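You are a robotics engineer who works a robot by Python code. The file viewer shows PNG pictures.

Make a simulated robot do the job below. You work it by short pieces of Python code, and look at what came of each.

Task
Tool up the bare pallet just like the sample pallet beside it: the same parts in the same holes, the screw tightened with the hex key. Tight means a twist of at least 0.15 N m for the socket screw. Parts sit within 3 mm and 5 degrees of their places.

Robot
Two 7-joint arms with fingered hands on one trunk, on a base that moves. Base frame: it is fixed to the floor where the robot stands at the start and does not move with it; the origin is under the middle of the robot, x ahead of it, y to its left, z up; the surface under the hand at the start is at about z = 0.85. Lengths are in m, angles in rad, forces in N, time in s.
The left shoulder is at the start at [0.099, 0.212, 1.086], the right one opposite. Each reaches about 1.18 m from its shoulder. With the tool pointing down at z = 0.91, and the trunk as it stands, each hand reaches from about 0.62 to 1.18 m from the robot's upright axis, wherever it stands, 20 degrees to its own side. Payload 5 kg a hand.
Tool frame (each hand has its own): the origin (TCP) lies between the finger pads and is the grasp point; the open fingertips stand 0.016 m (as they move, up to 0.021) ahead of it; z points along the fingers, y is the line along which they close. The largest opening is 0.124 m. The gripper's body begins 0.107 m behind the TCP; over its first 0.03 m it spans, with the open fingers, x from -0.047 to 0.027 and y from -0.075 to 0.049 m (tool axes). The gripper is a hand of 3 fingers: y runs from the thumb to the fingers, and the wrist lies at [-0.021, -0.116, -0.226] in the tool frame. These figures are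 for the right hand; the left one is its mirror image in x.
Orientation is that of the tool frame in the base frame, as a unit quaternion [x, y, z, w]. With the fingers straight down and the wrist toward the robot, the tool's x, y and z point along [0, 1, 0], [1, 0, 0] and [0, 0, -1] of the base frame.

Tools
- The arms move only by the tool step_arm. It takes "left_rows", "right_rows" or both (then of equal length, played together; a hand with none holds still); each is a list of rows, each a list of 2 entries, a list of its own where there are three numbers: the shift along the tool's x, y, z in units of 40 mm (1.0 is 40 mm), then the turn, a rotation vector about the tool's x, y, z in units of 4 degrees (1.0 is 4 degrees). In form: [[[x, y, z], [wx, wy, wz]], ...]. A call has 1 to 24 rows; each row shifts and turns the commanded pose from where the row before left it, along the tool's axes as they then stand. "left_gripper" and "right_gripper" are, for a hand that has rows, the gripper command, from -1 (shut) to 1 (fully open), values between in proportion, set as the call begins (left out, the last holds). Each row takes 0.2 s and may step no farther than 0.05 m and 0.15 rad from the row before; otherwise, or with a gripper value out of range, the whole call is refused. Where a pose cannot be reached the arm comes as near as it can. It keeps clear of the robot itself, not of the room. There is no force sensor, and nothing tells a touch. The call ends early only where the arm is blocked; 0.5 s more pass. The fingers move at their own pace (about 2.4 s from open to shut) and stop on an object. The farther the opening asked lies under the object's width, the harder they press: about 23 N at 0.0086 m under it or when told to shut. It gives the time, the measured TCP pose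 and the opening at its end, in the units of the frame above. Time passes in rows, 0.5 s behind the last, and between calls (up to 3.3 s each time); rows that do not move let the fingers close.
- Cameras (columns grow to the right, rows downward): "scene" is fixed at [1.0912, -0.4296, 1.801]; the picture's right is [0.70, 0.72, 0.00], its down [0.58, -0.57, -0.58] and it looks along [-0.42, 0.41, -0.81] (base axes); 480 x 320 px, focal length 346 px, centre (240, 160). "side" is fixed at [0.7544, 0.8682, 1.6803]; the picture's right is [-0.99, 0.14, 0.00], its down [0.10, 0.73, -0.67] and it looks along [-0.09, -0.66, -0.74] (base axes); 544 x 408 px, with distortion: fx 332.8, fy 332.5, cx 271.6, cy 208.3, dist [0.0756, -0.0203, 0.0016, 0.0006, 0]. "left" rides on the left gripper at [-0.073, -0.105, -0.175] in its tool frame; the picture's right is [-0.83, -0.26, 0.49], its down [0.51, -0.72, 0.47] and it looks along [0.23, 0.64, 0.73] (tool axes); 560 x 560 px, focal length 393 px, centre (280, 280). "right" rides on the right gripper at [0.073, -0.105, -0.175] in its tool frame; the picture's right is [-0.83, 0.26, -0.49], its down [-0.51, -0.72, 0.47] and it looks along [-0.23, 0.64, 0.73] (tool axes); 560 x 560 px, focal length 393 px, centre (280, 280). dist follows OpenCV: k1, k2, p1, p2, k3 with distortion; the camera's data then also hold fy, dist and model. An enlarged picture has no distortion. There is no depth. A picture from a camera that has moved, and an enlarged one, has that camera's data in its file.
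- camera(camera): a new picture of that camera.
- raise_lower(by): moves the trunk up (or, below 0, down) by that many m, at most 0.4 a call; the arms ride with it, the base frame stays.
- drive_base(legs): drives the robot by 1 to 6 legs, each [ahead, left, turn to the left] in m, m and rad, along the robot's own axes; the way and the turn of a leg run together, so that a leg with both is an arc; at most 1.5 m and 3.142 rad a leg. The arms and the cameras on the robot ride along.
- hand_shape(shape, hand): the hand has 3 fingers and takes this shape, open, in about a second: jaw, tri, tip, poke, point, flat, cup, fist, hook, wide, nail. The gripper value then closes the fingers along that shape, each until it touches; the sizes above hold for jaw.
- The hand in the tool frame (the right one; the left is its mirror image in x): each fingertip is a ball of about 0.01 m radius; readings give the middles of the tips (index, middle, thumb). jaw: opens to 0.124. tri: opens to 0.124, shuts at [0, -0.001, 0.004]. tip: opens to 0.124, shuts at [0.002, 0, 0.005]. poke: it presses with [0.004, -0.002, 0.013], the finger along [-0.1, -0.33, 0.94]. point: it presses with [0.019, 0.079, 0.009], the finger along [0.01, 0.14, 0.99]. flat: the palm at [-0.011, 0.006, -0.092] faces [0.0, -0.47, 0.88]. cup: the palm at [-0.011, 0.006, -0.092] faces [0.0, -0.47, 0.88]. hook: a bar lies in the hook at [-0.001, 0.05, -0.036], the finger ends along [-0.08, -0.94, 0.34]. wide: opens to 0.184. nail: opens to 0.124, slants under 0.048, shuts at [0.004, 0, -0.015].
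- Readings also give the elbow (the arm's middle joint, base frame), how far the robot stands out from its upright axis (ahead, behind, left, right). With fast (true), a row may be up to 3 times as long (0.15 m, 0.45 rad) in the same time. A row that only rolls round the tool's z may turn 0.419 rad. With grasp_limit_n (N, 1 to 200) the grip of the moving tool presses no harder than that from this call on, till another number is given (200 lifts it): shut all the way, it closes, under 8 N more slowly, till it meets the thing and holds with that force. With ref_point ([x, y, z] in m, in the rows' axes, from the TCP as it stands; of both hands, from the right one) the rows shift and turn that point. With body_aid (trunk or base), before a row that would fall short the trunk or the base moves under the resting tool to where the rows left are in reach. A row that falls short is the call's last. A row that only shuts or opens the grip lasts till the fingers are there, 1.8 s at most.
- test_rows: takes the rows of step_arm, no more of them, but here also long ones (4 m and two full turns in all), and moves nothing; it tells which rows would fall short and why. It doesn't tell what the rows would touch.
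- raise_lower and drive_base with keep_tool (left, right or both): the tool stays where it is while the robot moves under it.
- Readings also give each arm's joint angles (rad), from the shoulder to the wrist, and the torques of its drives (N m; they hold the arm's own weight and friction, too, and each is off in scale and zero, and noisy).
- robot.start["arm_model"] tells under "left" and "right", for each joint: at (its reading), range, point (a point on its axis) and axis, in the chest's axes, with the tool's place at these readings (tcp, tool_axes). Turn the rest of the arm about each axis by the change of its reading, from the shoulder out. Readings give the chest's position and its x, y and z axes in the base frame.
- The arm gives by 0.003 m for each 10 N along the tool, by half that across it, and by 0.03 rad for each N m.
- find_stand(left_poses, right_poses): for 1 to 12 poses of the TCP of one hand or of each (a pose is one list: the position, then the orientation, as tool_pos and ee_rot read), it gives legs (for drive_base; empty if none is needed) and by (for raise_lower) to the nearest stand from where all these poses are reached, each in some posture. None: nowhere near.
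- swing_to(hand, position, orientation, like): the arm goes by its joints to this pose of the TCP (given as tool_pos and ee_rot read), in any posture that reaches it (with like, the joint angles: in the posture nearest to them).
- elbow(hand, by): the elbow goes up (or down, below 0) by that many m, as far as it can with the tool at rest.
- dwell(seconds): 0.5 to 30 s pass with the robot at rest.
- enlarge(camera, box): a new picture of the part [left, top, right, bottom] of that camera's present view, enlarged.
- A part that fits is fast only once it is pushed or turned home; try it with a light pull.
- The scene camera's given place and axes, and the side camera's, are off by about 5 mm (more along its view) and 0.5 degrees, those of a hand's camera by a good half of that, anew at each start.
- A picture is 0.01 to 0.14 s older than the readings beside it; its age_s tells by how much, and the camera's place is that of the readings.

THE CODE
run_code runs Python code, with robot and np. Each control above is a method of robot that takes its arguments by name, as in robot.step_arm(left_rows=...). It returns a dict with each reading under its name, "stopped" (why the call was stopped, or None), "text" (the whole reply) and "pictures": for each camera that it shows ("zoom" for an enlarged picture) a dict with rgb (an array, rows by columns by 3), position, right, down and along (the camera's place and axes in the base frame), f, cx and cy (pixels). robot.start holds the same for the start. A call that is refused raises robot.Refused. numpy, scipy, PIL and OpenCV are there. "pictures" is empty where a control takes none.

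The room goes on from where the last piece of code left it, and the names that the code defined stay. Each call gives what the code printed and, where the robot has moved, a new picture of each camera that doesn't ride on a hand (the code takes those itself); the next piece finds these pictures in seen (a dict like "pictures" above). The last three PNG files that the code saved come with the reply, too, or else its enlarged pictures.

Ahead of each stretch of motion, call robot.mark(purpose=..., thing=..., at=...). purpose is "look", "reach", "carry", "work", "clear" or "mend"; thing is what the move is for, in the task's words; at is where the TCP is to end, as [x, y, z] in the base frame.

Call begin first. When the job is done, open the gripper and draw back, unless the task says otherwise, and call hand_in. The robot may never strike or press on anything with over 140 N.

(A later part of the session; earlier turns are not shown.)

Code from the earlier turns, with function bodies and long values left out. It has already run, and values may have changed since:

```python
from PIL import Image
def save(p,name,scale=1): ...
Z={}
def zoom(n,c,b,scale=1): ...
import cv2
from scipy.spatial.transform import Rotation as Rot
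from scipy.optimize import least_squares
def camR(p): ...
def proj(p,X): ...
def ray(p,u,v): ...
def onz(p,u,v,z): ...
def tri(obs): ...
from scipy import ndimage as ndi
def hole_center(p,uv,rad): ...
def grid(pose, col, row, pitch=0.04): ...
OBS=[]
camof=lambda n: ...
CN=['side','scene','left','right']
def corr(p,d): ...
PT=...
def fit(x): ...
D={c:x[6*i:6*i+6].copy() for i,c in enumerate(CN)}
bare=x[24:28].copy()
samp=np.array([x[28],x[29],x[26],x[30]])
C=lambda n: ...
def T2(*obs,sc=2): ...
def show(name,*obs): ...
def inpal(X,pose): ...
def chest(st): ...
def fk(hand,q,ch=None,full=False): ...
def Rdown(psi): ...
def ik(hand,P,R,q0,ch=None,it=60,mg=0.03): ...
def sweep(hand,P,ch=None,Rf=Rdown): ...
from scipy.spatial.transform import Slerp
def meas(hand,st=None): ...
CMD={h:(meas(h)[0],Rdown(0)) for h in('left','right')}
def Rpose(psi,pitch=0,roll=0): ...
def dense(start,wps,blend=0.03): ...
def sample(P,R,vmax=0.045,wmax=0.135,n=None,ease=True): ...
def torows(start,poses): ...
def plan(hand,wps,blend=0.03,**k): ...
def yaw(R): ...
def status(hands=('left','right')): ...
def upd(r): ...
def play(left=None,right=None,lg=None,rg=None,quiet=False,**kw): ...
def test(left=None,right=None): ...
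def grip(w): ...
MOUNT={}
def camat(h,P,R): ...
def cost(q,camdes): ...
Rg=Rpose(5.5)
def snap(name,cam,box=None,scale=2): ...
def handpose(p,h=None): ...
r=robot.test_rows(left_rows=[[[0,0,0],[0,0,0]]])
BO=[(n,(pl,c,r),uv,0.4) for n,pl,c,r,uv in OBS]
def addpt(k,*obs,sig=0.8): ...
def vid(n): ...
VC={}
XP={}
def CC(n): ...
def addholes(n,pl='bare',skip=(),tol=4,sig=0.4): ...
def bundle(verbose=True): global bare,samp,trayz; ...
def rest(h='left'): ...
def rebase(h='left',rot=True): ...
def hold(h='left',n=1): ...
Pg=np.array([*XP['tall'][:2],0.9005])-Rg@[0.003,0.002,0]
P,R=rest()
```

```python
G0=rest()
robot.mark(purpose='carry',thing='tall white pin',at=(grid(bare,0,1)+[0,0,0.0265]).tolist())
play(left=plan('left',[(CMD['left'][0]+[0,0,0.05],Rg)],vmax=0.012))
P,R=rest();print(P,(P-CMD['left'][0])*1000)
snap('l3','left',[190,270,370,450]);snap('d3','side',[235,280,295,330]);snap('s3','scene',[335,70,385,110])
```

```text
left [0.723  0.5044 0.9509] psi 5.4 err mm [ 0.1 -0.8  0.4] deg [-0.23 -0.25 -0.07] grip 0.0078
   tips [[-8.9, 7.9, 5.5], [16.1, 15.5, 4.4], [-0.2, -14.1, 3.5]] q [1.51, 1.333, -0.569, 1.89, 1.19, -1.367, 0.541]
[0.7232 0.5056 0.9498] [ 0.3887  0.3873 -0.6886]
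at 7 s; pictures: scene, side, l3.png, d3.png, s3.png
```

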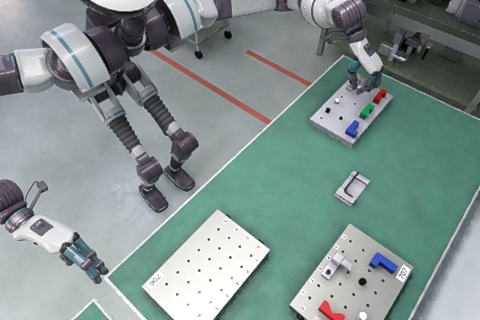

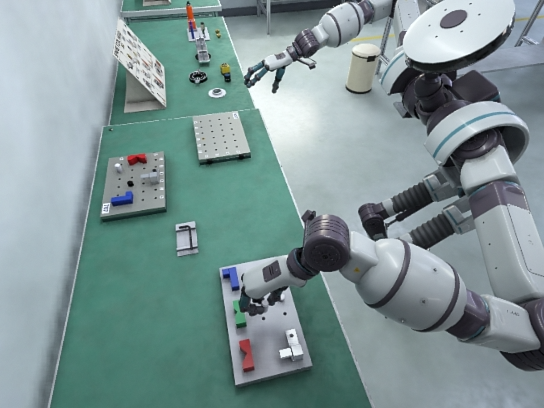

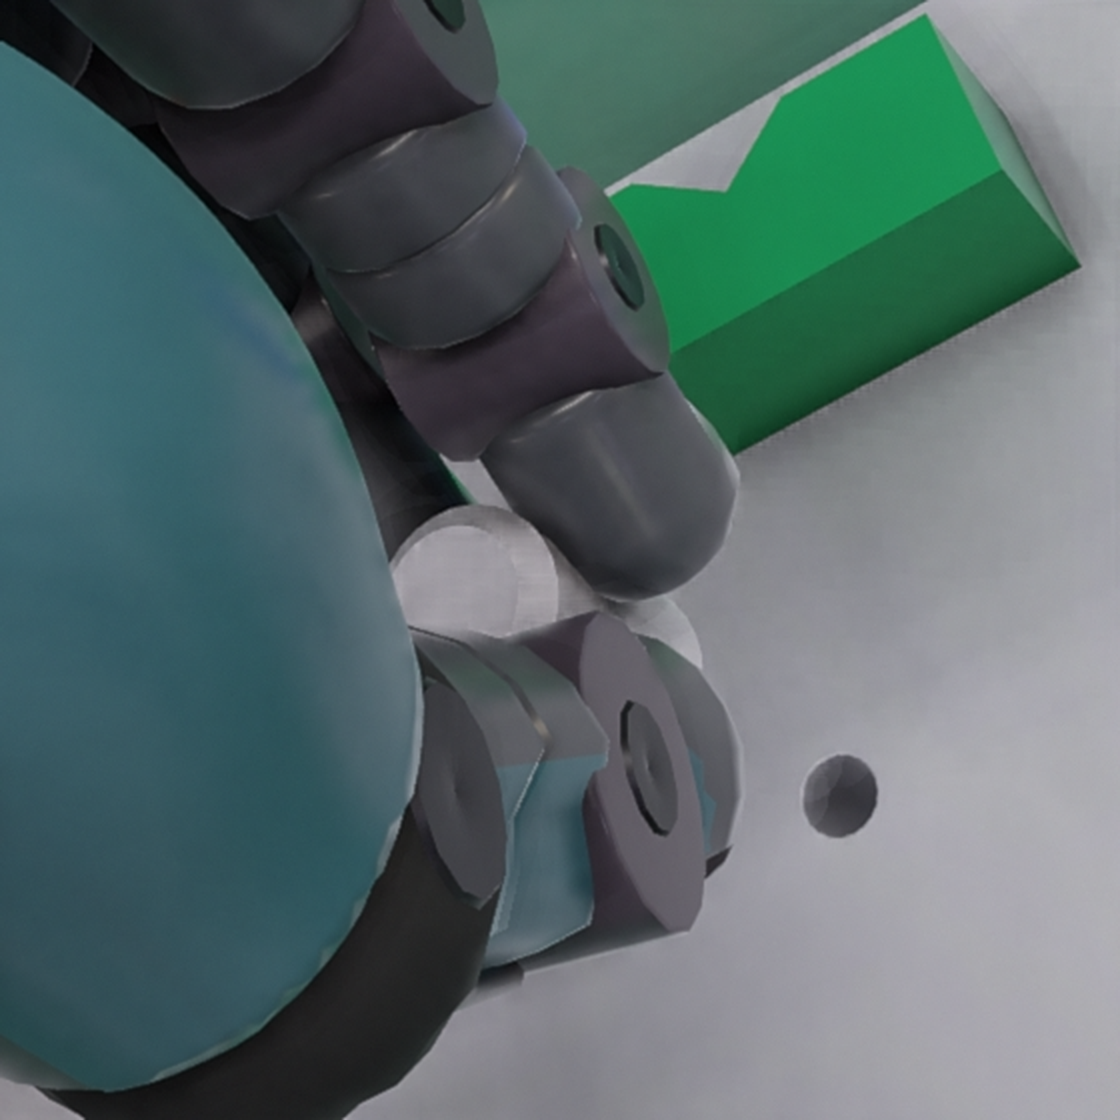

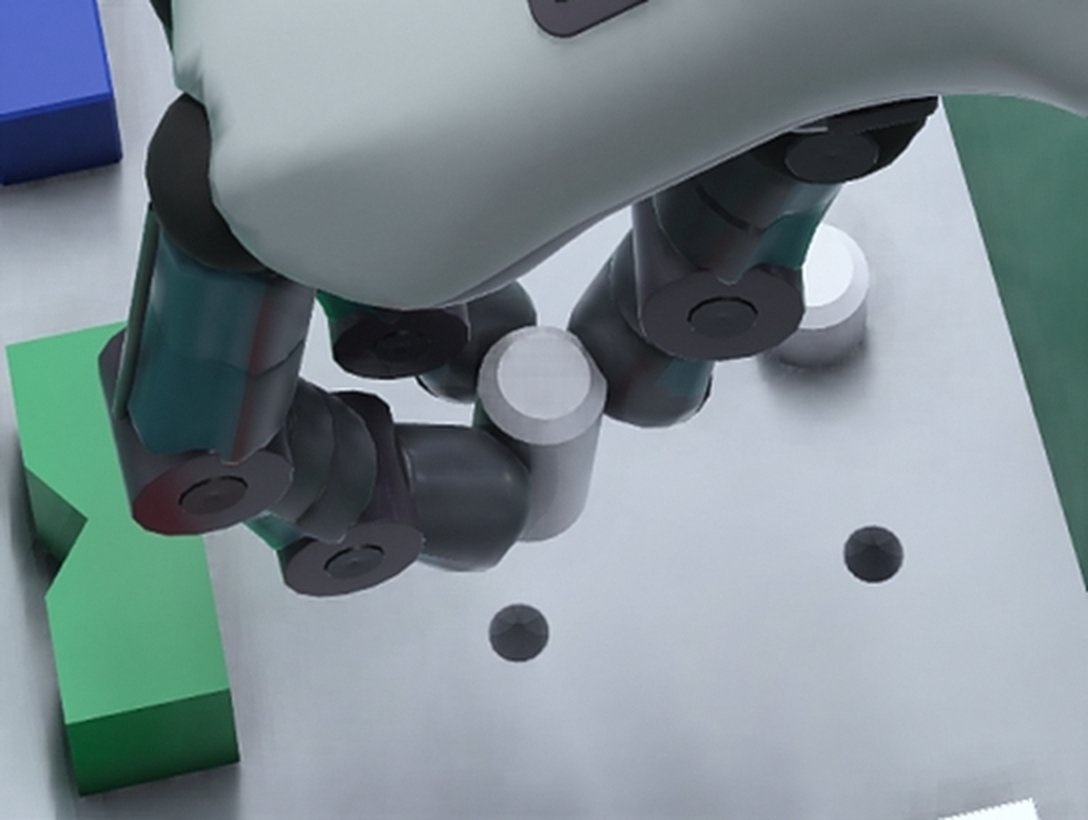

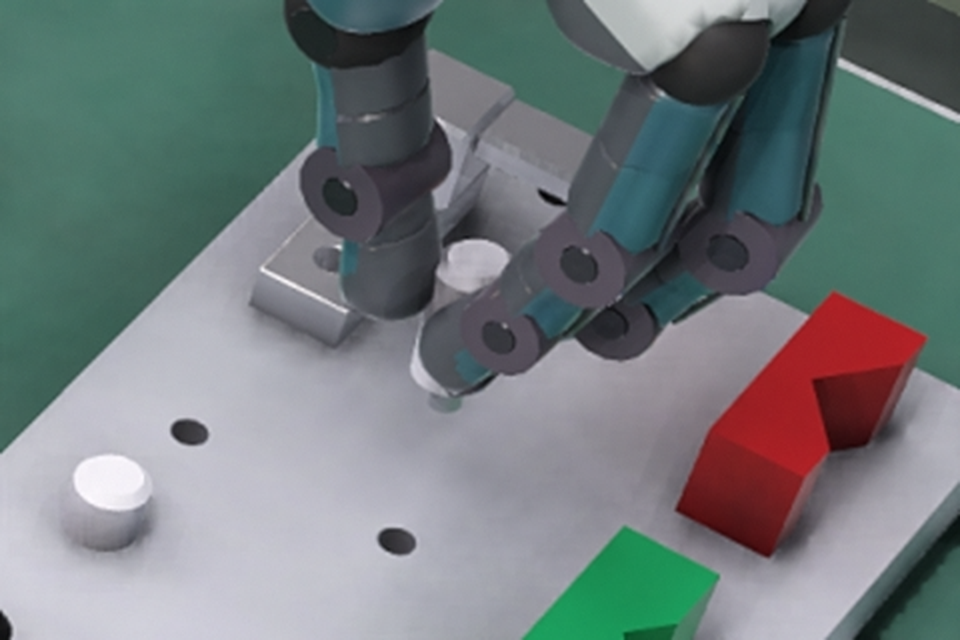

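```python
def Rmix(a,b,s): return Slerp([0,1],Rot.from_matrix([a,b]))(s).as_matrix()
def arc(P1,R1,h=0.03,down=0.03,up=0.0,hand='left',via=None):
    P0,R0=CMD[hand];zt=max(P0[2]+up,P1[2]+down)
    w=[]
    if up>0:w.append((P0+[0,0,up],R0))
    mid=(P0+P1)/2;mid[2]=zt+h
    w+=[(mid,via if via is not None else Rmix(R0,R1,.5)),(P1+[0,0,down],R1),(P1,R1)]
    return w
R1=Rpose(-60);A2=grid(bare,0,1)
P1=A2+[0,0,0.049]-R1@[0.0045,0.002,0]
pl=plan('left',arc(P1,R1),blend=0.04);print(len(pl));test(left=pl)
play(left=pl)
P,R=rest();print(P,(P-CMD['left'][0])*1000)
def snapat(name,cam,X,w,scale=2):
    p=robot.camera(camera=cam)['pictures'][cam];u,v=proj(corr(p,D[cam]),X)[0];H,W=p['rgb'].shape[:2]
    h=w*H/W;u=np.clip(u,w/2,W-w/2);v=np.clip(v,h/2,H-h/2)
    return snap(name,cam,[u-w/2,v-h/2,u+w/2,v+h/2],scale)
snap('l4','left');snapat('r4','right',A2+[0,0,0.02],94);snapat('l4z','left',A2+[0,0,0.02],140)
```

```text
19
every row is in reach
left fingertips at the last pose, as now bent (base frame): [[0.742, -0.241, 0.922], [0.768, -0.235, 0.922], [0.739, -0.218, 0.924]]
left [ 0.7435 -0.2282  0.9273] psi -60.1 err mm [-2.2  0.6  0.3] deg [-0.17  0.19 -0.09] grip 0.006
   tips [[-7.7, 8.1, 4.7], [16.9, 14.0, 4.5], [-0.2, -14.1, 3.5]] q [1.885, 0.147, -1.016, 1.597, 1.094, -1.426, 0.204]
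[ 0.7452 -0.2285  0.9274] [-0.4473  0.3143  0.4188]
at 12 s; pictures: scene, side, l4.png, r4.png, l4z.png
```

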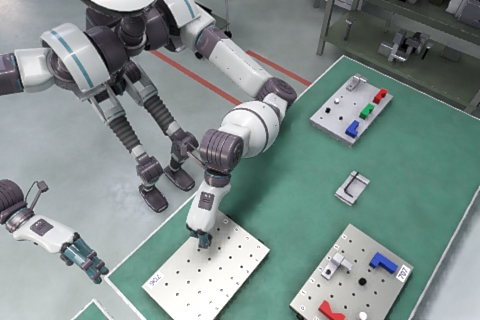

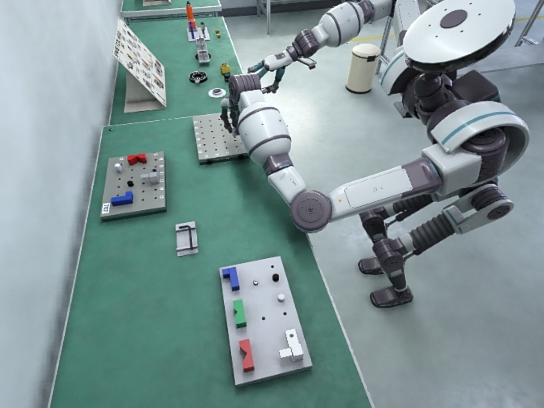

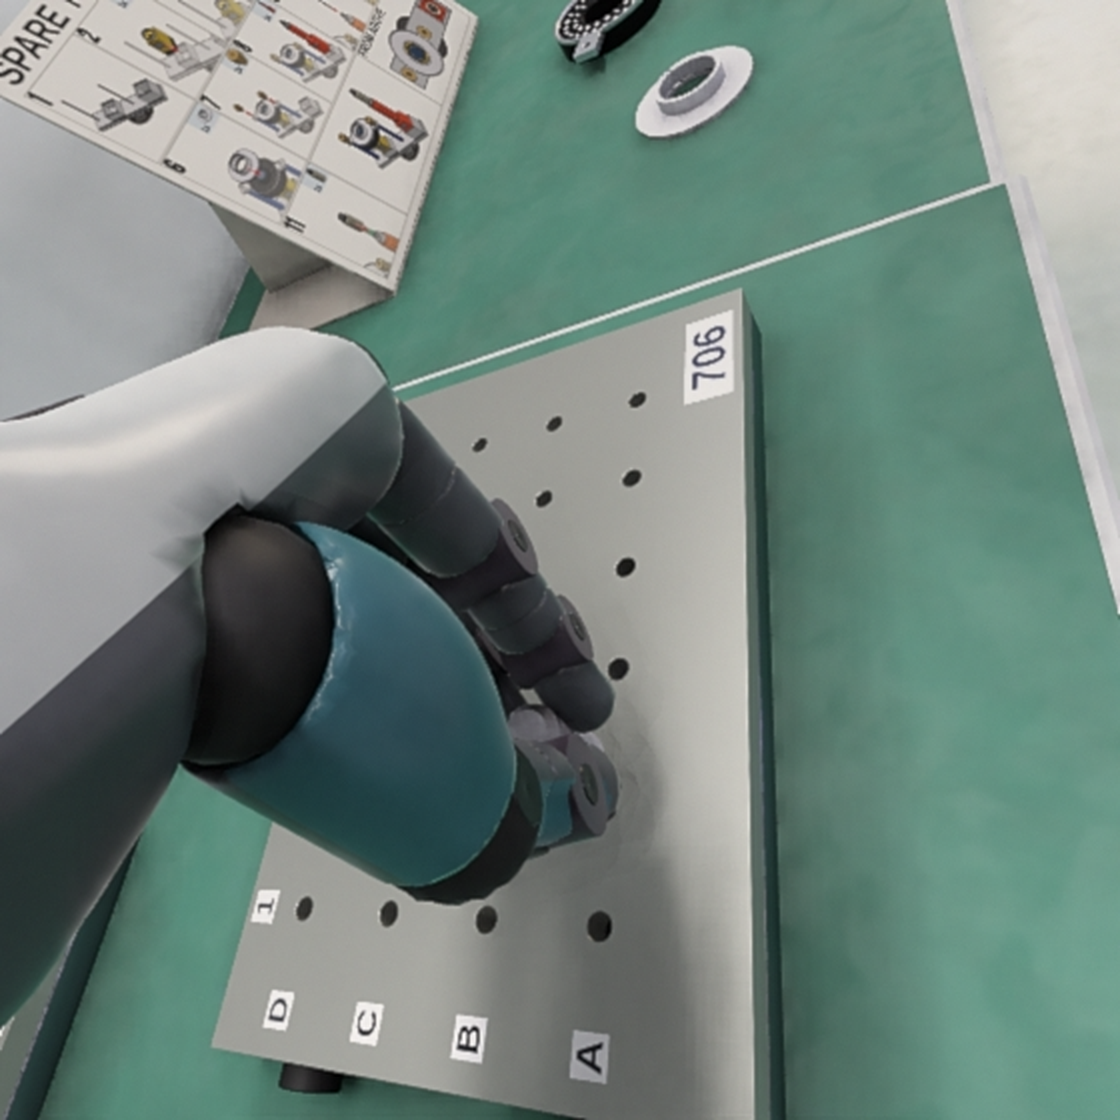

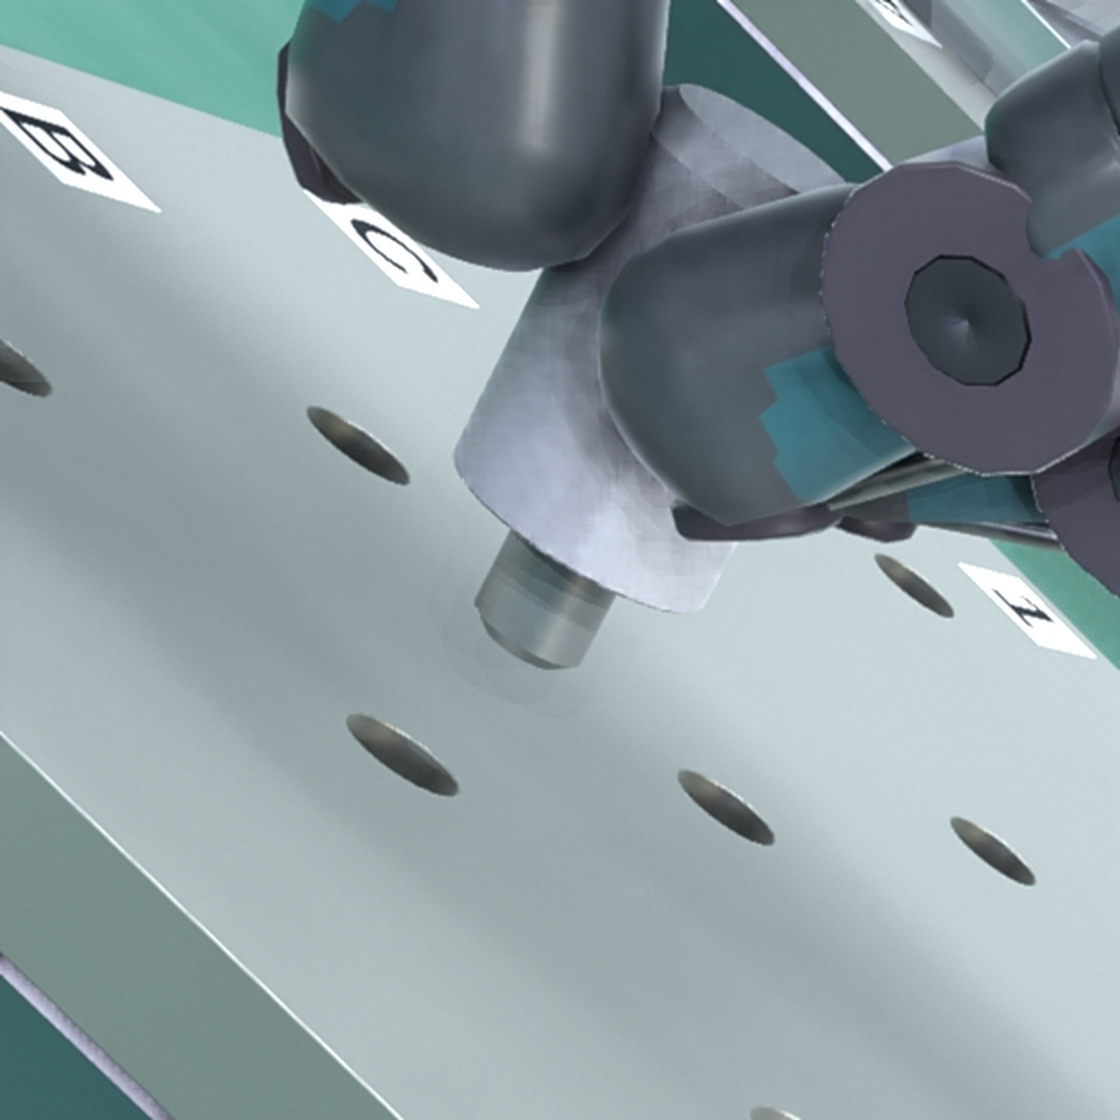

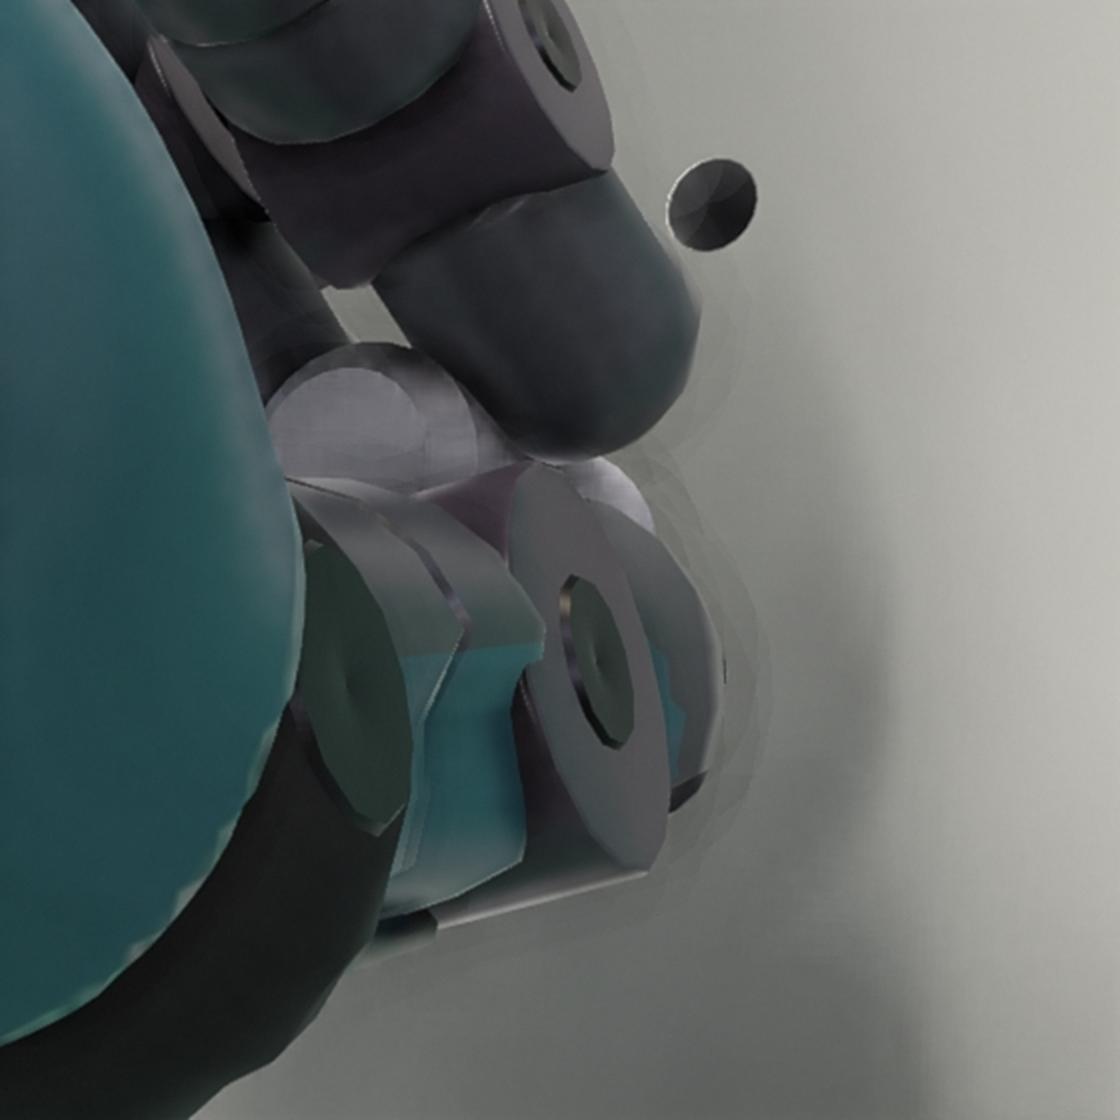

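```python
snap('l4a','left',[220,170,340,290],0);snap('l4b','left',[135,410,335,510],0);snap('l4c','left',[260,260,360,360],0)
for n in('l4a','l4b','l4c'):addholes(n,tol=12)
for n in('r4',):addholes(n,tol=8)
bundle(False);print(D['left'],D['right'])
def axisR(a,b): return Rot.from_rotvec([a,b,0]).as_matrix()
def circle(P,R,s,r,n=180):
    t=np.linspace(0,2*np.pi,n+1);return P+np.c_[r*np.cos(t),r*np.sin(t),np.full(n+1,s)]@R.T
def polydist(q,uv):
    a=q[:-1];d=q[1:]-a;t=np.clip(((uv-a)*d).sum(1)/np.maximum((d*d).sum(1),1e-12),0,1);e=a+d*t[:,None]-uv
    i=np.argmin((e*e).sum(1));return np.linalg.norm(e[i])*np.sign(d[i,0]*e[i,1]-d[i,1]*e[i,0])
def fitcyl(obs,P0,dims,free=(),tiltsd=0.1):
    """obs: (pic,'sil',rname,pts) or (pic,'circ',(sname,rname),pts); origin = underside of the body"""
    cams={o[0]:CC(o[0]) for o in obs}
    def un(x):
        d=dict(dims);d.update(zip(free,x[5:]));return x[:3],axisR(*x[3:5]),d
    def f(x):
        P,R,d=un(x);out=[]
        for n,t,a,pts in obs:
            p=cams[n];k=np.linalg.norm(P-p['position'])/p['f']
            if t=='circ':q=proj(p,circle(P,R,d[a[0]],d[a[1]]))
            for u,v in pts:
                if t=='sil':
                    nn=np.cross(ray(p,u/2,v/2),R[:,2]);nn/=np.linalg.norm(nn);out.append((abs(nn@(P-p['position']))-d[a])/1e-4)
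                else:out.append(polydist(q,np.array([u,v])/2)*k/1e-4)
        return np.r_[out,x[3:5]/tiltsd,[(x[5+i]-dims[k])/0.001 for i,k in enumerate(free)]]
    s=least_squares(f,np.r_[P0,0,0,[dims[k] for k in free]],x_scale=[.001]*3+[.03]*2+[.001]*len(free),loss='soft_l1')
    sd=np.sqrt(np.diag(np.linalg.inv(s.jac.T@s.jac)));P,R,d=un(s.x)
    print('rms(0.1mm) %.2f'%np.sqrt(np.mean(s.fun**2)),'P',P,'axis',R[:,2],'sd',sd[:5],{k:round(float(d[k])*1000,2) for k in free});return P,R,d
PIN=dict(z0=0,r=0.009,h=0.032,rt=0.0065,hc=0.0295,rp=0.0039,sp=-0.008,se=-0.009,re=0.003)
obs=[('r4','sil','r',[(545,268),(500,362),(457,450),(735,548),(706,607)]),('r4','circ',('z0','r'),[(460,476),(490,512),(560,563),(640,601),(690,612)]),
('r4','circ',('h','rt'),[(683,85),(740,103),(800,140)]),('r4','sil','rp',[(512,532),(476,598),(614,597),(582,662)]),('r4','circ',('se','re'),[(497,643),(520,660),(550,669)]),
('l4z','circ',('h','rt'),[(272,420),(300,382),(350,367),(400,385),(425,430)]),('l4z','circ',('hc','r'),[(370,342),(430,360),(470,410),(478,455)]),('l4z','circ',('z0','r'),[(600,459),(635,485),(654,525)])]
Pp,Rp,d=fitcyl(obs,grid(bare,0,1)+[0,0,0.022],PIN,free=('r','rt','hc','rp','se'))
tip=Pp+Rp[:,2]*d['se'];print('tip-hole mm',(tip-grid(bare,0,1))*1000)
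P,R=rest();print('in tool',R.T@(Pp-P)*1000,R.T@Rp[:,2])
```

```text
l4a holes 5 [0.7093 9.5517]
l4b holes 0 
l4c holes 0 
r4 holes 1 [-5.0452 -4.7903]
rms 0.37 bare [ 0.7475 -0.1864  0.8772  0.1009] 5.78 sd [0.0005 0.0007 0.001  0.0011] trayz 0.8729
[-0.0005 -0.0011  0.0026  0.0011 -0.0002 -0.0017] [-0.0029 -0.0019  0.0027 -0.0041 -0.0024  0.0059]
rms(0.1mm) 0.95 P [ 0.7514 -0.2279  0.9003] axis [-0.0638  0.0714  0.9954] sd [0.0001 0.0001 0.0001 0.0023 0.0033] {'r': 8.92, 'rt': 6.53, 'hc': 29.51, 'rp': 3.75, 'se': -10.01}
tip-hole mm [ 0.4708 -2.4013 13.1541]
in tool [ 5.6837  2.4642 27.0739] [-0.0224 -0.0911 -0.9956]
at 12 s; pictures: 074_zoom.png, 075_zoom.png, 076_zoom.png
```

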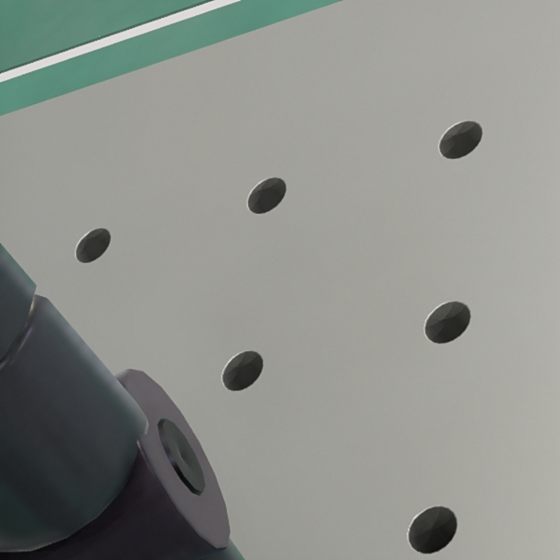

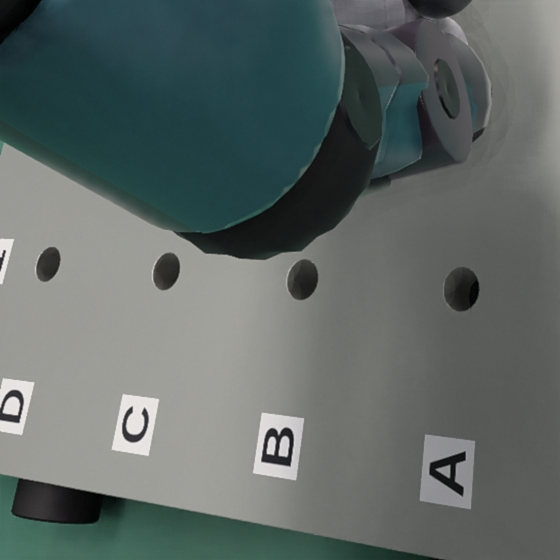

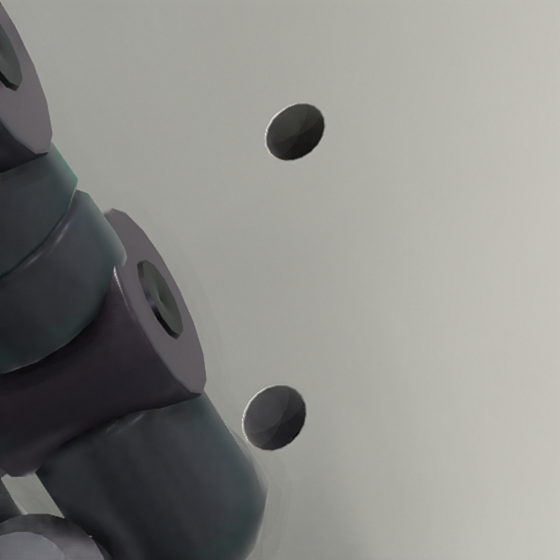

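```python
def findhole(p,X,tol):
    g=np.asarray(p['rgb']).astype(float).mean(2);H,W=g.shape
    q=proj(p,circle(X,np.eye(3),0,0.004,24))[:-1];c0=proj(p,X)[0];Cv=np.cov((q-q.mean(0)).T,bias=True)*2
    area=np.pi*np.sqrt(np.linalg.det(Cv));ra=np.sqrt(np.linalg.eigvalsh(Cv)[1]);Rw=int(ra*1.4+tol+3)
    if not(ra<c0[0]<W-ra and ra<c0[1]<H-ra):return None
    u0,v0=max(0,int(c0[0])-Rw),max(0,int(c0[1])-Rw);s=g[v0:int(c0[1])+Rw+1,u0:int(c0[0])+Rw+1]
    bg=np.percentile(s,65);S=4;big=cv2.resize(s,None,fx=S,fy=S,interpolation=cv2.INTER_CUBIC)
    best=None
    for fr in(0.72,0.62,0.82):
        lab,n=ndi.label(big<bg*fr)
        for k in range(1,n+1):
            mm=(lab==k);a=mm.sum()/S/S
            if not 0.8*area<a<1.25*area:continue
            if mm[0].any() or mm[-1].any() or mm[:,0].any() or mm[:,-1].any():continue
            yy,xx=np.nonzero(mm);c=np.array([u0+(xx.mean()+.5)/S,v0+(yy.mean()+.5)/S]);C2=np.cov(xx/S,yy/S)*4
            if np.linalg.norm(C2-Cv)>0.22*np.linalg.norm(Cv) or np.linalg.norm(c-c0)>tol:continue
            if abs(a/(np.pi*np.sqrt(np.linalg.det(C2)))-1)>0.02:continue
            return c-(q.mean(0)-c0)
    return None
def addholes(n,skip=(),tol=12,sig=0.5,ret=False):
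    global BO
    BO=[b for b in BO if not(b[0]==n and not isinstance(b[1],str))]
    p=CC(n);dd=[];ks=[]
    for c in range(4):
        for r in range(6):
            if (c,r) in skip or (c,r)==(3,2):continue
            X=grid(bare,c,r)
            if (X-p['position'])@p['along']<0.05:continue
            h=findhole(p,X,tol)
            if h is not None:BO.append((n,('bare',c,r),h,sig));dd.append(h-proj(p,X)[0]);ks.append('ABCD'[c]+str(r+1))
    print(n,ks,np.mean(dd,0).round(1) if dd else '')
for n in('l4a','l4b','l4c','r4','r1a','r1b'):addholes(n)
bundle(False);print(D['left'],D['right']);print({k[0]+str(k[1][0]):(v*1000).round(2) for k,v in VC.items()})
Pp,Rp,d=fitcyl(obs,grid(bare,0,1)+[0,0,0.022],PIN,free=('r','rt','hc','rp','se'))
tip=Pp+Rp[:,2]*d['se'];print('tip-hole mm',(tip-grid(bare,0,1))*1000)
P,R=rest();print('in tool',R.T@(Pp-P)*1000,R.T@Rp[:,2])
```

```text
l4a ['A4', 'A5', 'A6', 'B5', 'B6', 'C6'] [-0.1  0. ]
l4b ['A1', 'B1', 'C1', 'D1'] [-0.9  1.6]
l4c ['A3', 'A4'] [-0.5  0.8]
r4 ['A2', 'B1', 'B2', 'C2', 'D1'] [-0.2  0.1]
r1a ['A1', 'A2', 'A3', 'A4', 'B1', 'B2', 'B3', 'C1', 'C2', 'C3', 'D1', 'D2'] [0.1 0. ]
r1b ['A4', 'A5', 'A6', 'B3', 'B4', 'B5', 'B6', 'C3', 'C4', 'C5', 'C6', 'D4', 'D5', 'D6'] [0. 0.]
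rms 0.37 bare [ 0.7476 -0.1862  0.8771  0.1005] 5.76 sd [0.0005 0.0007 0.001  0.0011] trayz 0.8725
[-0.0002 -0.0008  0.0031  0.0018 -0.0008 -0.0016] [-0.0031 -0.0021  0.0028 -0.0043 -0.0025  0.0061]
{'left0.5144': array([-0.42,  0.32, -0.32, -0.08, -0.59,  0.51]), 'left0.6238': array([ 0.22, -0.32, -0.04,  0.55,  0.27, -0.79]), 'right0.4179': array([ 0.11,  0.05,  0.22, -1.02,  0.6 , -0.03]), 'right0.5806': array([-0.13, -0.01, -0.11,  0.1 , -1.13,  0.44]), 'left0.6291': array([ 0.14, -0.02,  0.43, -0.22,  0.2 ,  0.04])}
rms(0.1mm) 0.94 P [ 0.7512 -0.2279  0.9003] axis [-0.0657  0.0714  0.9953] sd [0.0001 0.0001 0.0001 0.0023 0.0033] {'r': 8.88, 'rt': 6.48, 'hc': 29.48, 'rp': 3.74, 'se': -9.98}
tip-hole mm [ 0.2869 -2.5833 13.3068]
in tool [ 5.5787  2.3953 27.0943] [-0.024  -0.092  -0.9955]
at 12 s; pictures: none, as the robot has not moved
```

```python
def rot_between(a,b):
    v=np.cross(a,b);n=np.linalg.norm(v);return np.eye(3) if n<1e-9 else Rot.from_rotvec(v/n*np.arctan2(n,a@b)).as_matrix()
def moved(Xfrom,Xto,dR,hand='left'):
    P,R=CMD[hand];return Xto+dR@(P-Xfrom),dR@R
A2=grid(bare,0,1);dR=rot_between(Rp[:,2],np.array([0,0,1.]))
H0=rest();tipT=H0[1].T@(tip-H0[0]);axT=H0[1].T@Rp[:,2]
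W=moved(tip,A2+[0,0,0.002],dR)
play(left=plan('left',[W],n=4))
P,R=rest();print('tip-hole by arm',(P+R@tipT-A2)*1000,R@axT)
snapat('r5','right',A2+[0,0,0.015],94);snapat('l5z','left',A2+[0,0,0.03],140)
def overlay(n,curves,name=None,scale=2,col=(255,0,0)):
    im=cv2.resize(np.asarray(Z[n]['rgb']).astype('uint8'),None,fx=scale,fy=scale,interpolation=cv2.INTER_CUBIC);p=CC(n)
    for cu in curves:
        q=((proj(p,cu)*scale-0.5)*16).round().astype(np.int32);cv2.polylines(im,[q],False,col,1,cv2.LINE_AA,4)
    Image.fromarray(im).save((name or n)+'.png')
def pincurves(P,R,d): return [circle(P,R,0,d['r']),circle(P,R,d['h'],d['rt']),circle(P,R,d['hc'],d['r']),circle(P,R,d['se'],d['re'])]
PIN=dict(d)
Rq=rot_between(np.array([0,0,1.]),R@axT);Pq=P+R@tipT-Rq[:,2]*d['se']
for n in('r5','l5z'):overlay(n,pincurves(Pq,Rq,d)+[circle(A2,np.eye(3),0,0.004)])
```

```text
left [ 0.7493 -0.2286  0.9164] psi -60.2 err mm [1.5 0.2 0.5] deg [ 0.04 -0.16 -0.18] grip 0.0061
   tips [[-7.7, 8.1, 4.7], [16.9, 14.0, 4.5], [-0.2, -14.1, 3.5]] q [1.908, 0.112, -1.035, 1.518, 1.131, -1.484, 0.183]
tip-hole by arm [ 1.9809 -0.2281  1.6132] [-0.0057 -0.0028  1.    ]
at 13 s; pictures: scene, side, r5.png, l5z.png
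```

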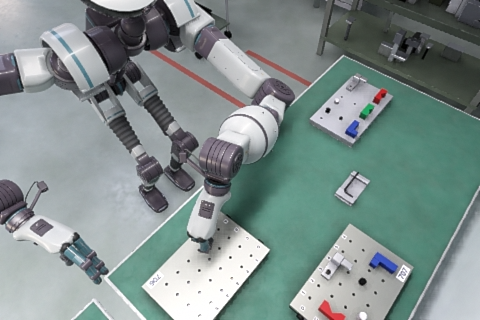

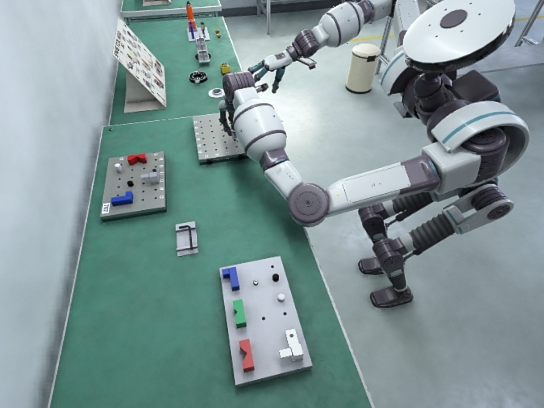

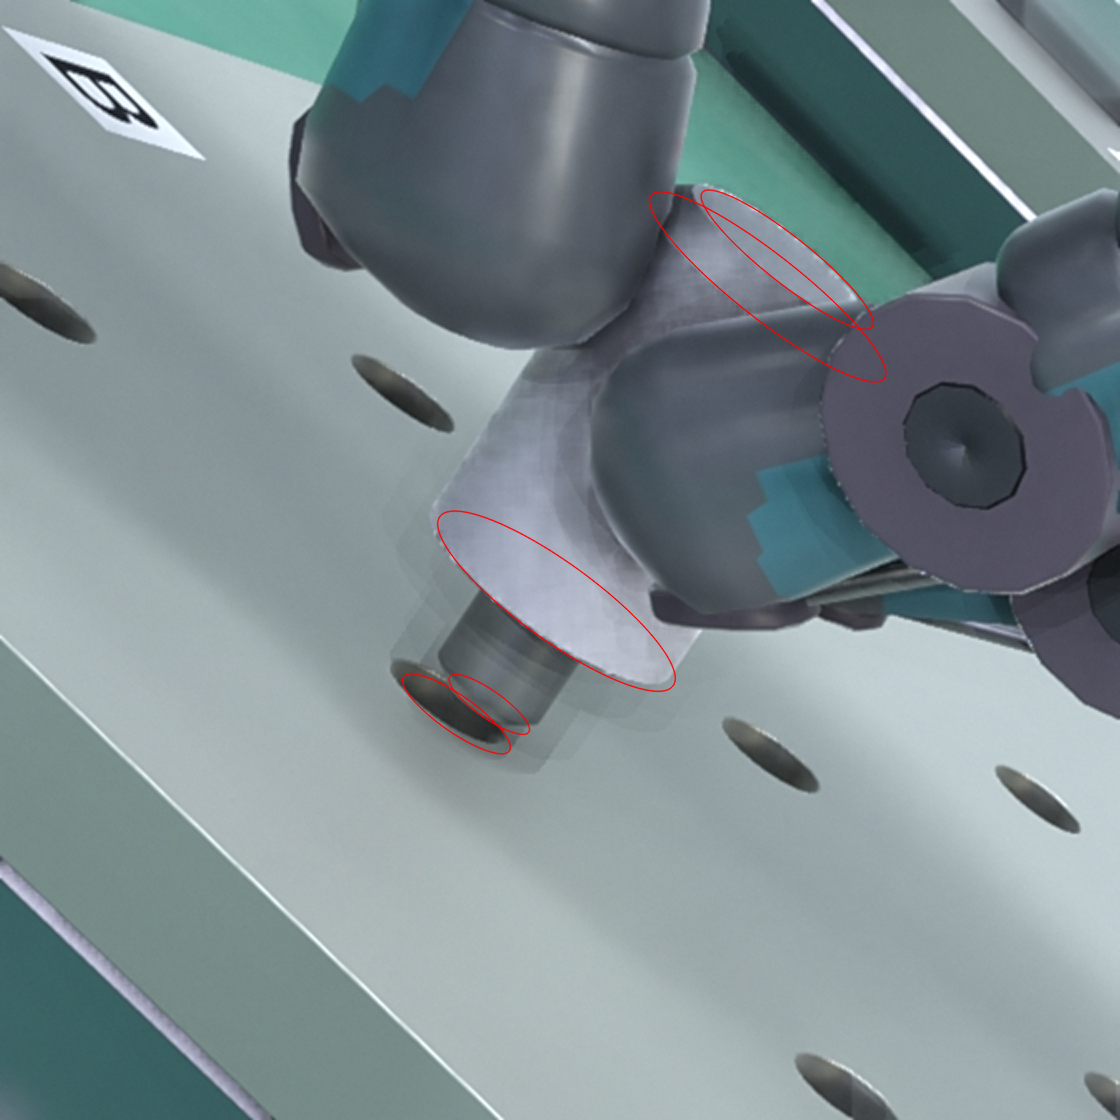

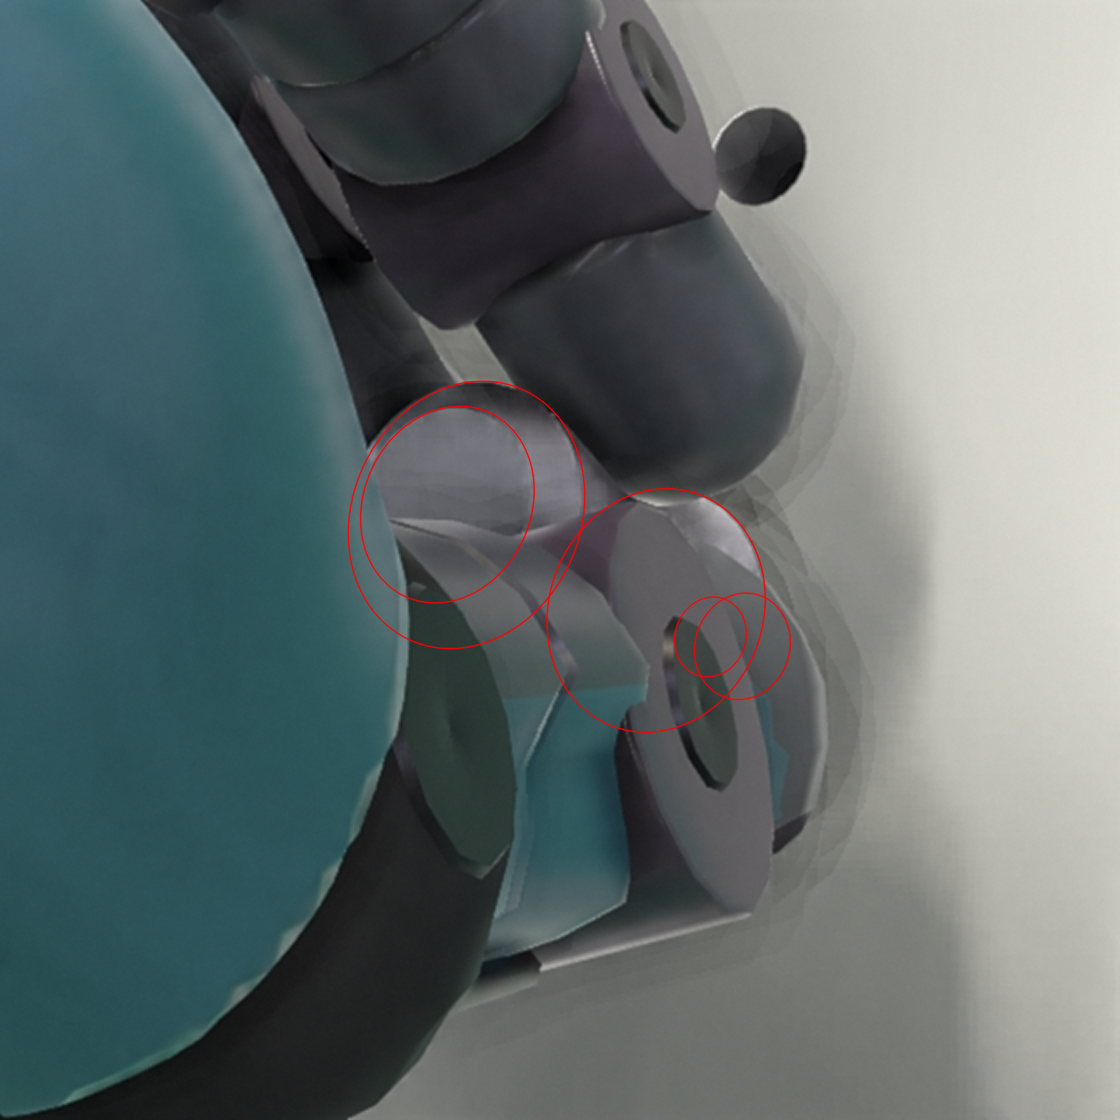

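```python
import os,glob
NV=[0]
OCC=set()
def locate(cam,tiles=None,verbose=True):
    """take zoom tiles, find pallet holes, fit this view's small pose error. returns the name of one picture"""
    NV[0]+=1;base='%s_v%d'%(cam[0],NV[0]);p=snap(base,cam,None,0);pc=CC(base)
    hs=[(c,r) for c in range(4) for r in range(6) if (c,r) not in OCC and (c,r)!=(3,2)]
    uv=proj(pc,np.array([grid(bare,*h) for h in hs]));todo=[i for i in range(len(hs)) if 8<uv[i].min() and uv[i].max()<552]
    ob=[];k=0;w=150
    while todo and k<7:
        i=min(todo,key=lambda j:uv[j,0]+uv[j,1]);best=None
        for du in(18,w/2,w-18):
            for dv in(18,w/2,w-18):
                l,t=np.clip(uv[i]-[du,dv],0,560-w);ins=[j for j in todo if l+12<=uv[j,0]<=l+w-12 and t+12<=uv[j,1]<=t+w-12]
                if best is None or len(ins)>len(best[2]):best=(l,t,ins)
        l,t,ins=best;todo=[j for j in todo if j not in ins and j!=i];n=base+'_%d'%k;k+=1
        snap(n,cam,[l,t,l+w,t+w],0);q=CC(n)
        for j in ins:
            h=findhole(q,grid(bare,*hs[j]),16)
            if h is not None:ob.append((n,('bare',*hs[j]),h,0.5))
    def f(d):
        return np.r_[np.concatenate([(proj(corr(Z[n],D[cam]+d),grid(bare,*k[1:]))[0]-h)/s for n,k,h,s in ob]+[np.zeros(0)]),d/np.array([.0005]*3+[.0015]*3)]
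    s=least_squares(f,np.zeros(6),x_scale=0.001,loss='soft_l1');VC[vid(base)]=s.x;LOC[base]=ob
    if verbose:print(cam,len(ob),'holes rms %.2f'%np.sqrt(np.mean(s.fun**2)),(s.x*1000).round(2))
    return base
LOC={}
def truehand(n):
    """hand pose in the pallet-tied frame, from a located view"""
    p=Z[n];return handpose(corr(p,VC.get(vid(n),np.zeros(6))),p['cam'])
H4=truehand('l4');tipT=H4[1].T@(tip-H4[0]);axT=H4[1].T@Rp[:,2]
vl=locate('left');vr=locate('right')
P,R=truehand(vl);print('tip-hole',(P+R@tipT-A2)*1000,R@axT,'hand-cmd',(P-CMD['left'][0])*1000)
Rq=rot_between(np.array([0,0,1.]),R@axT);Pq=P+R@tipT-Rq[:,2]*PIN['se']
for n in('r5',):overlay(n,pincurves(Pq,Rq,PIN)+[circle(A2,np.eye(3),0,0.004)])
```

```text
left 9 holes rms 0.44 [ 0.3  -0.35  0.53  0.4  -0.44 -2.02]
right 20 holes rms 0.30 [ 0.38  0.42  0.48 -0.75 -0.15  0.49]
tip-hole [ 1.9047 -0.7575  1.6462] [-0.0056 -0.0013  1.    ] hand-cmd [ 1.3192 -0.69   -0.3351]
at 13 s; pictures: r5.png
```

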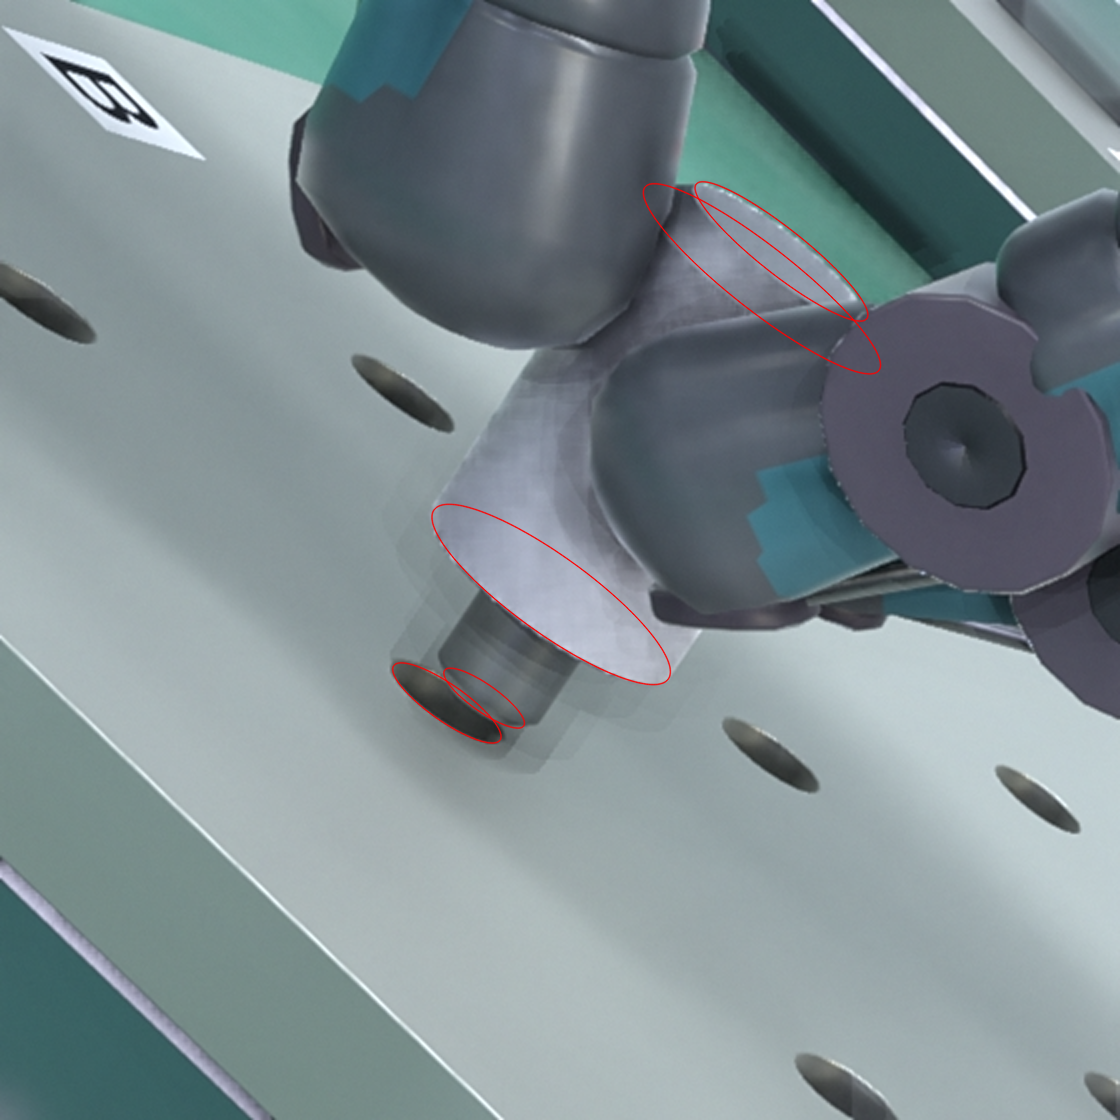

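```python
def tipnow(tipT,hand='left'):
    v=locate(hand,verbose=False);P,R=truehand(v);return P+R@tipT,P,R
def shift(d,n=2,hand='left',**kw):
    ps=plan(hand,[(CMD[hand][0]+np.array(d),CMD[hand][1])],n=n)
    return play(**{hand:ps},quiet=True,**kw)
e=A2+[0,0,0.0007]-(P+R@tipT);shift(e)
t,P,R=tipnow(tipT);print('tip-hole',(t-A2)*1000,'hand-cmd',(P-CMD['left'][0])*1000)
locate('right');snapat('r5','right',A2+[0,0,0.015],94)
```

```text
tip-hole [-0.5837 -0.2757  0.6273] hand-cmd [ 0.6772 -0.9706 -0.4152]
right 20 holes rms 0.36 [ 0.31  0.35  0.58 -0.76 -0.07  0.54]
at 13 s; pictures: scene, side, r5.png
```

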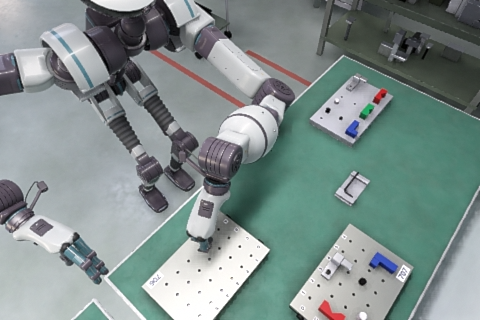

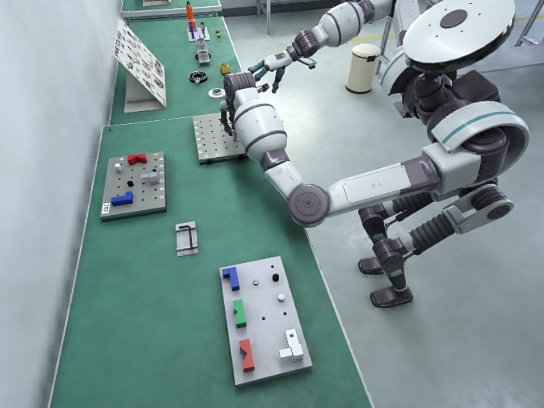

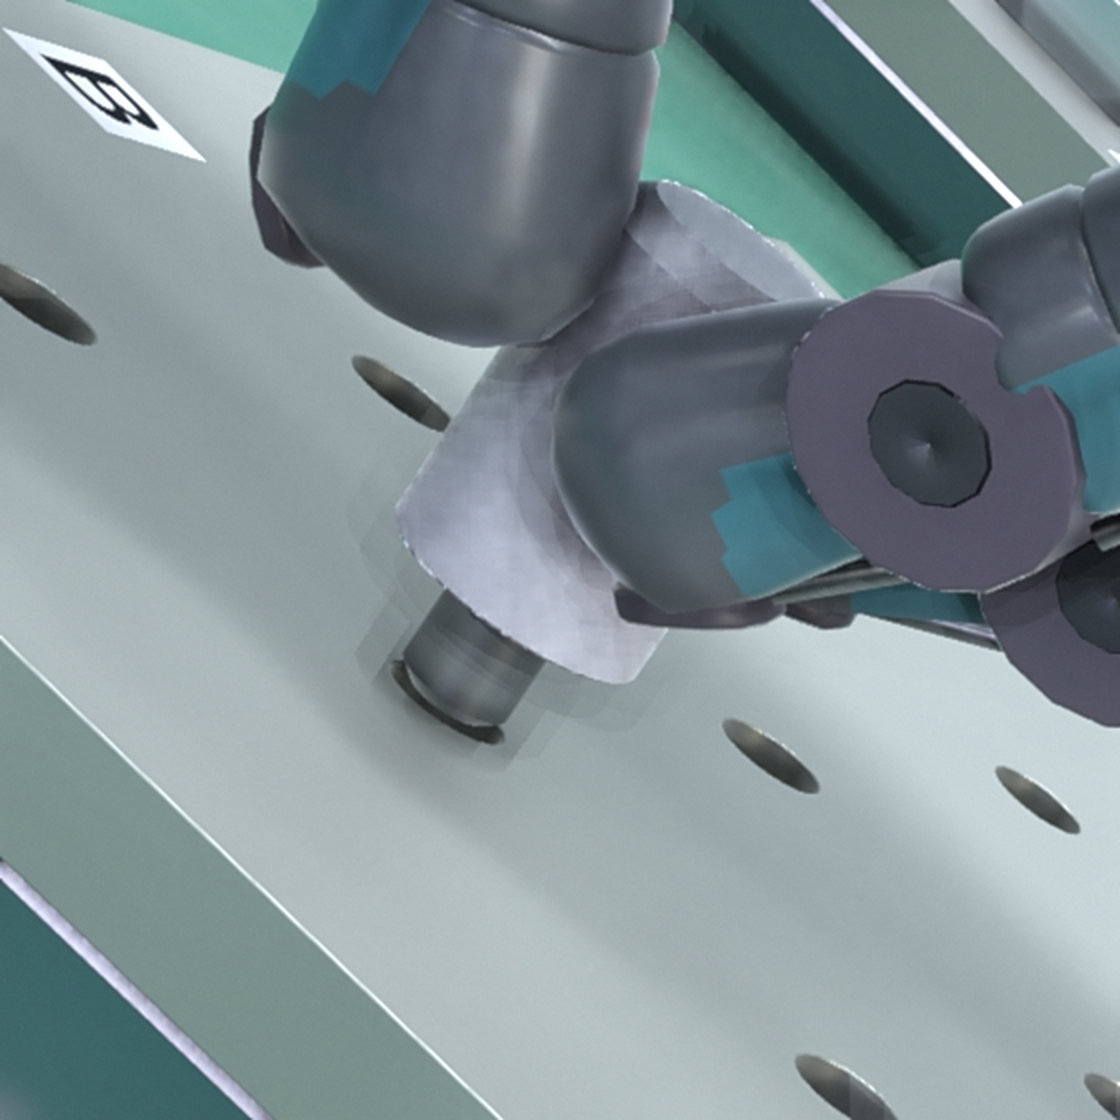

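```python
P0,R0=CMD['left']
play(left=plan('left',[(P0+[0.0003,0.0003,-0.002],R0),(P0+[0.0003,0.0003,-0.0118],R0)],blend=0,n=5))
t,P,R=tipnow(tipT);print('tip-hole',(t-A2)*1000,'hand-cmd',(P-CMD['left'][0])*1000)
locate('right');snapat('r6','right',A2+[0,0,0.015],94)
```

```text
left [ 0.7466 -0.2285  0.9038] psi -60.2 err mm [ 0.4 -0.7  0.6] deg [-0.15 -0.33 -0.18] grip 0.0071
   tips [[-7.7, 8.1, 4.7], [16.3, 14.8, 4.0], [-0.2, -14.1, 3.5]] q [1.89, 0.119, -1.042, 1.529, 1.119, -1.473, 0.183]
tip-hole [  0.335    0.1818 -10.1908] hand-cmd [ 1.2457 -0.7614  0.5645]
right 17 holes rms 0.30 [ 0.35  0.36  0.49 -0.72 -0.12  0.48]
at 15 s; pictures: scene, side, r6.png
```

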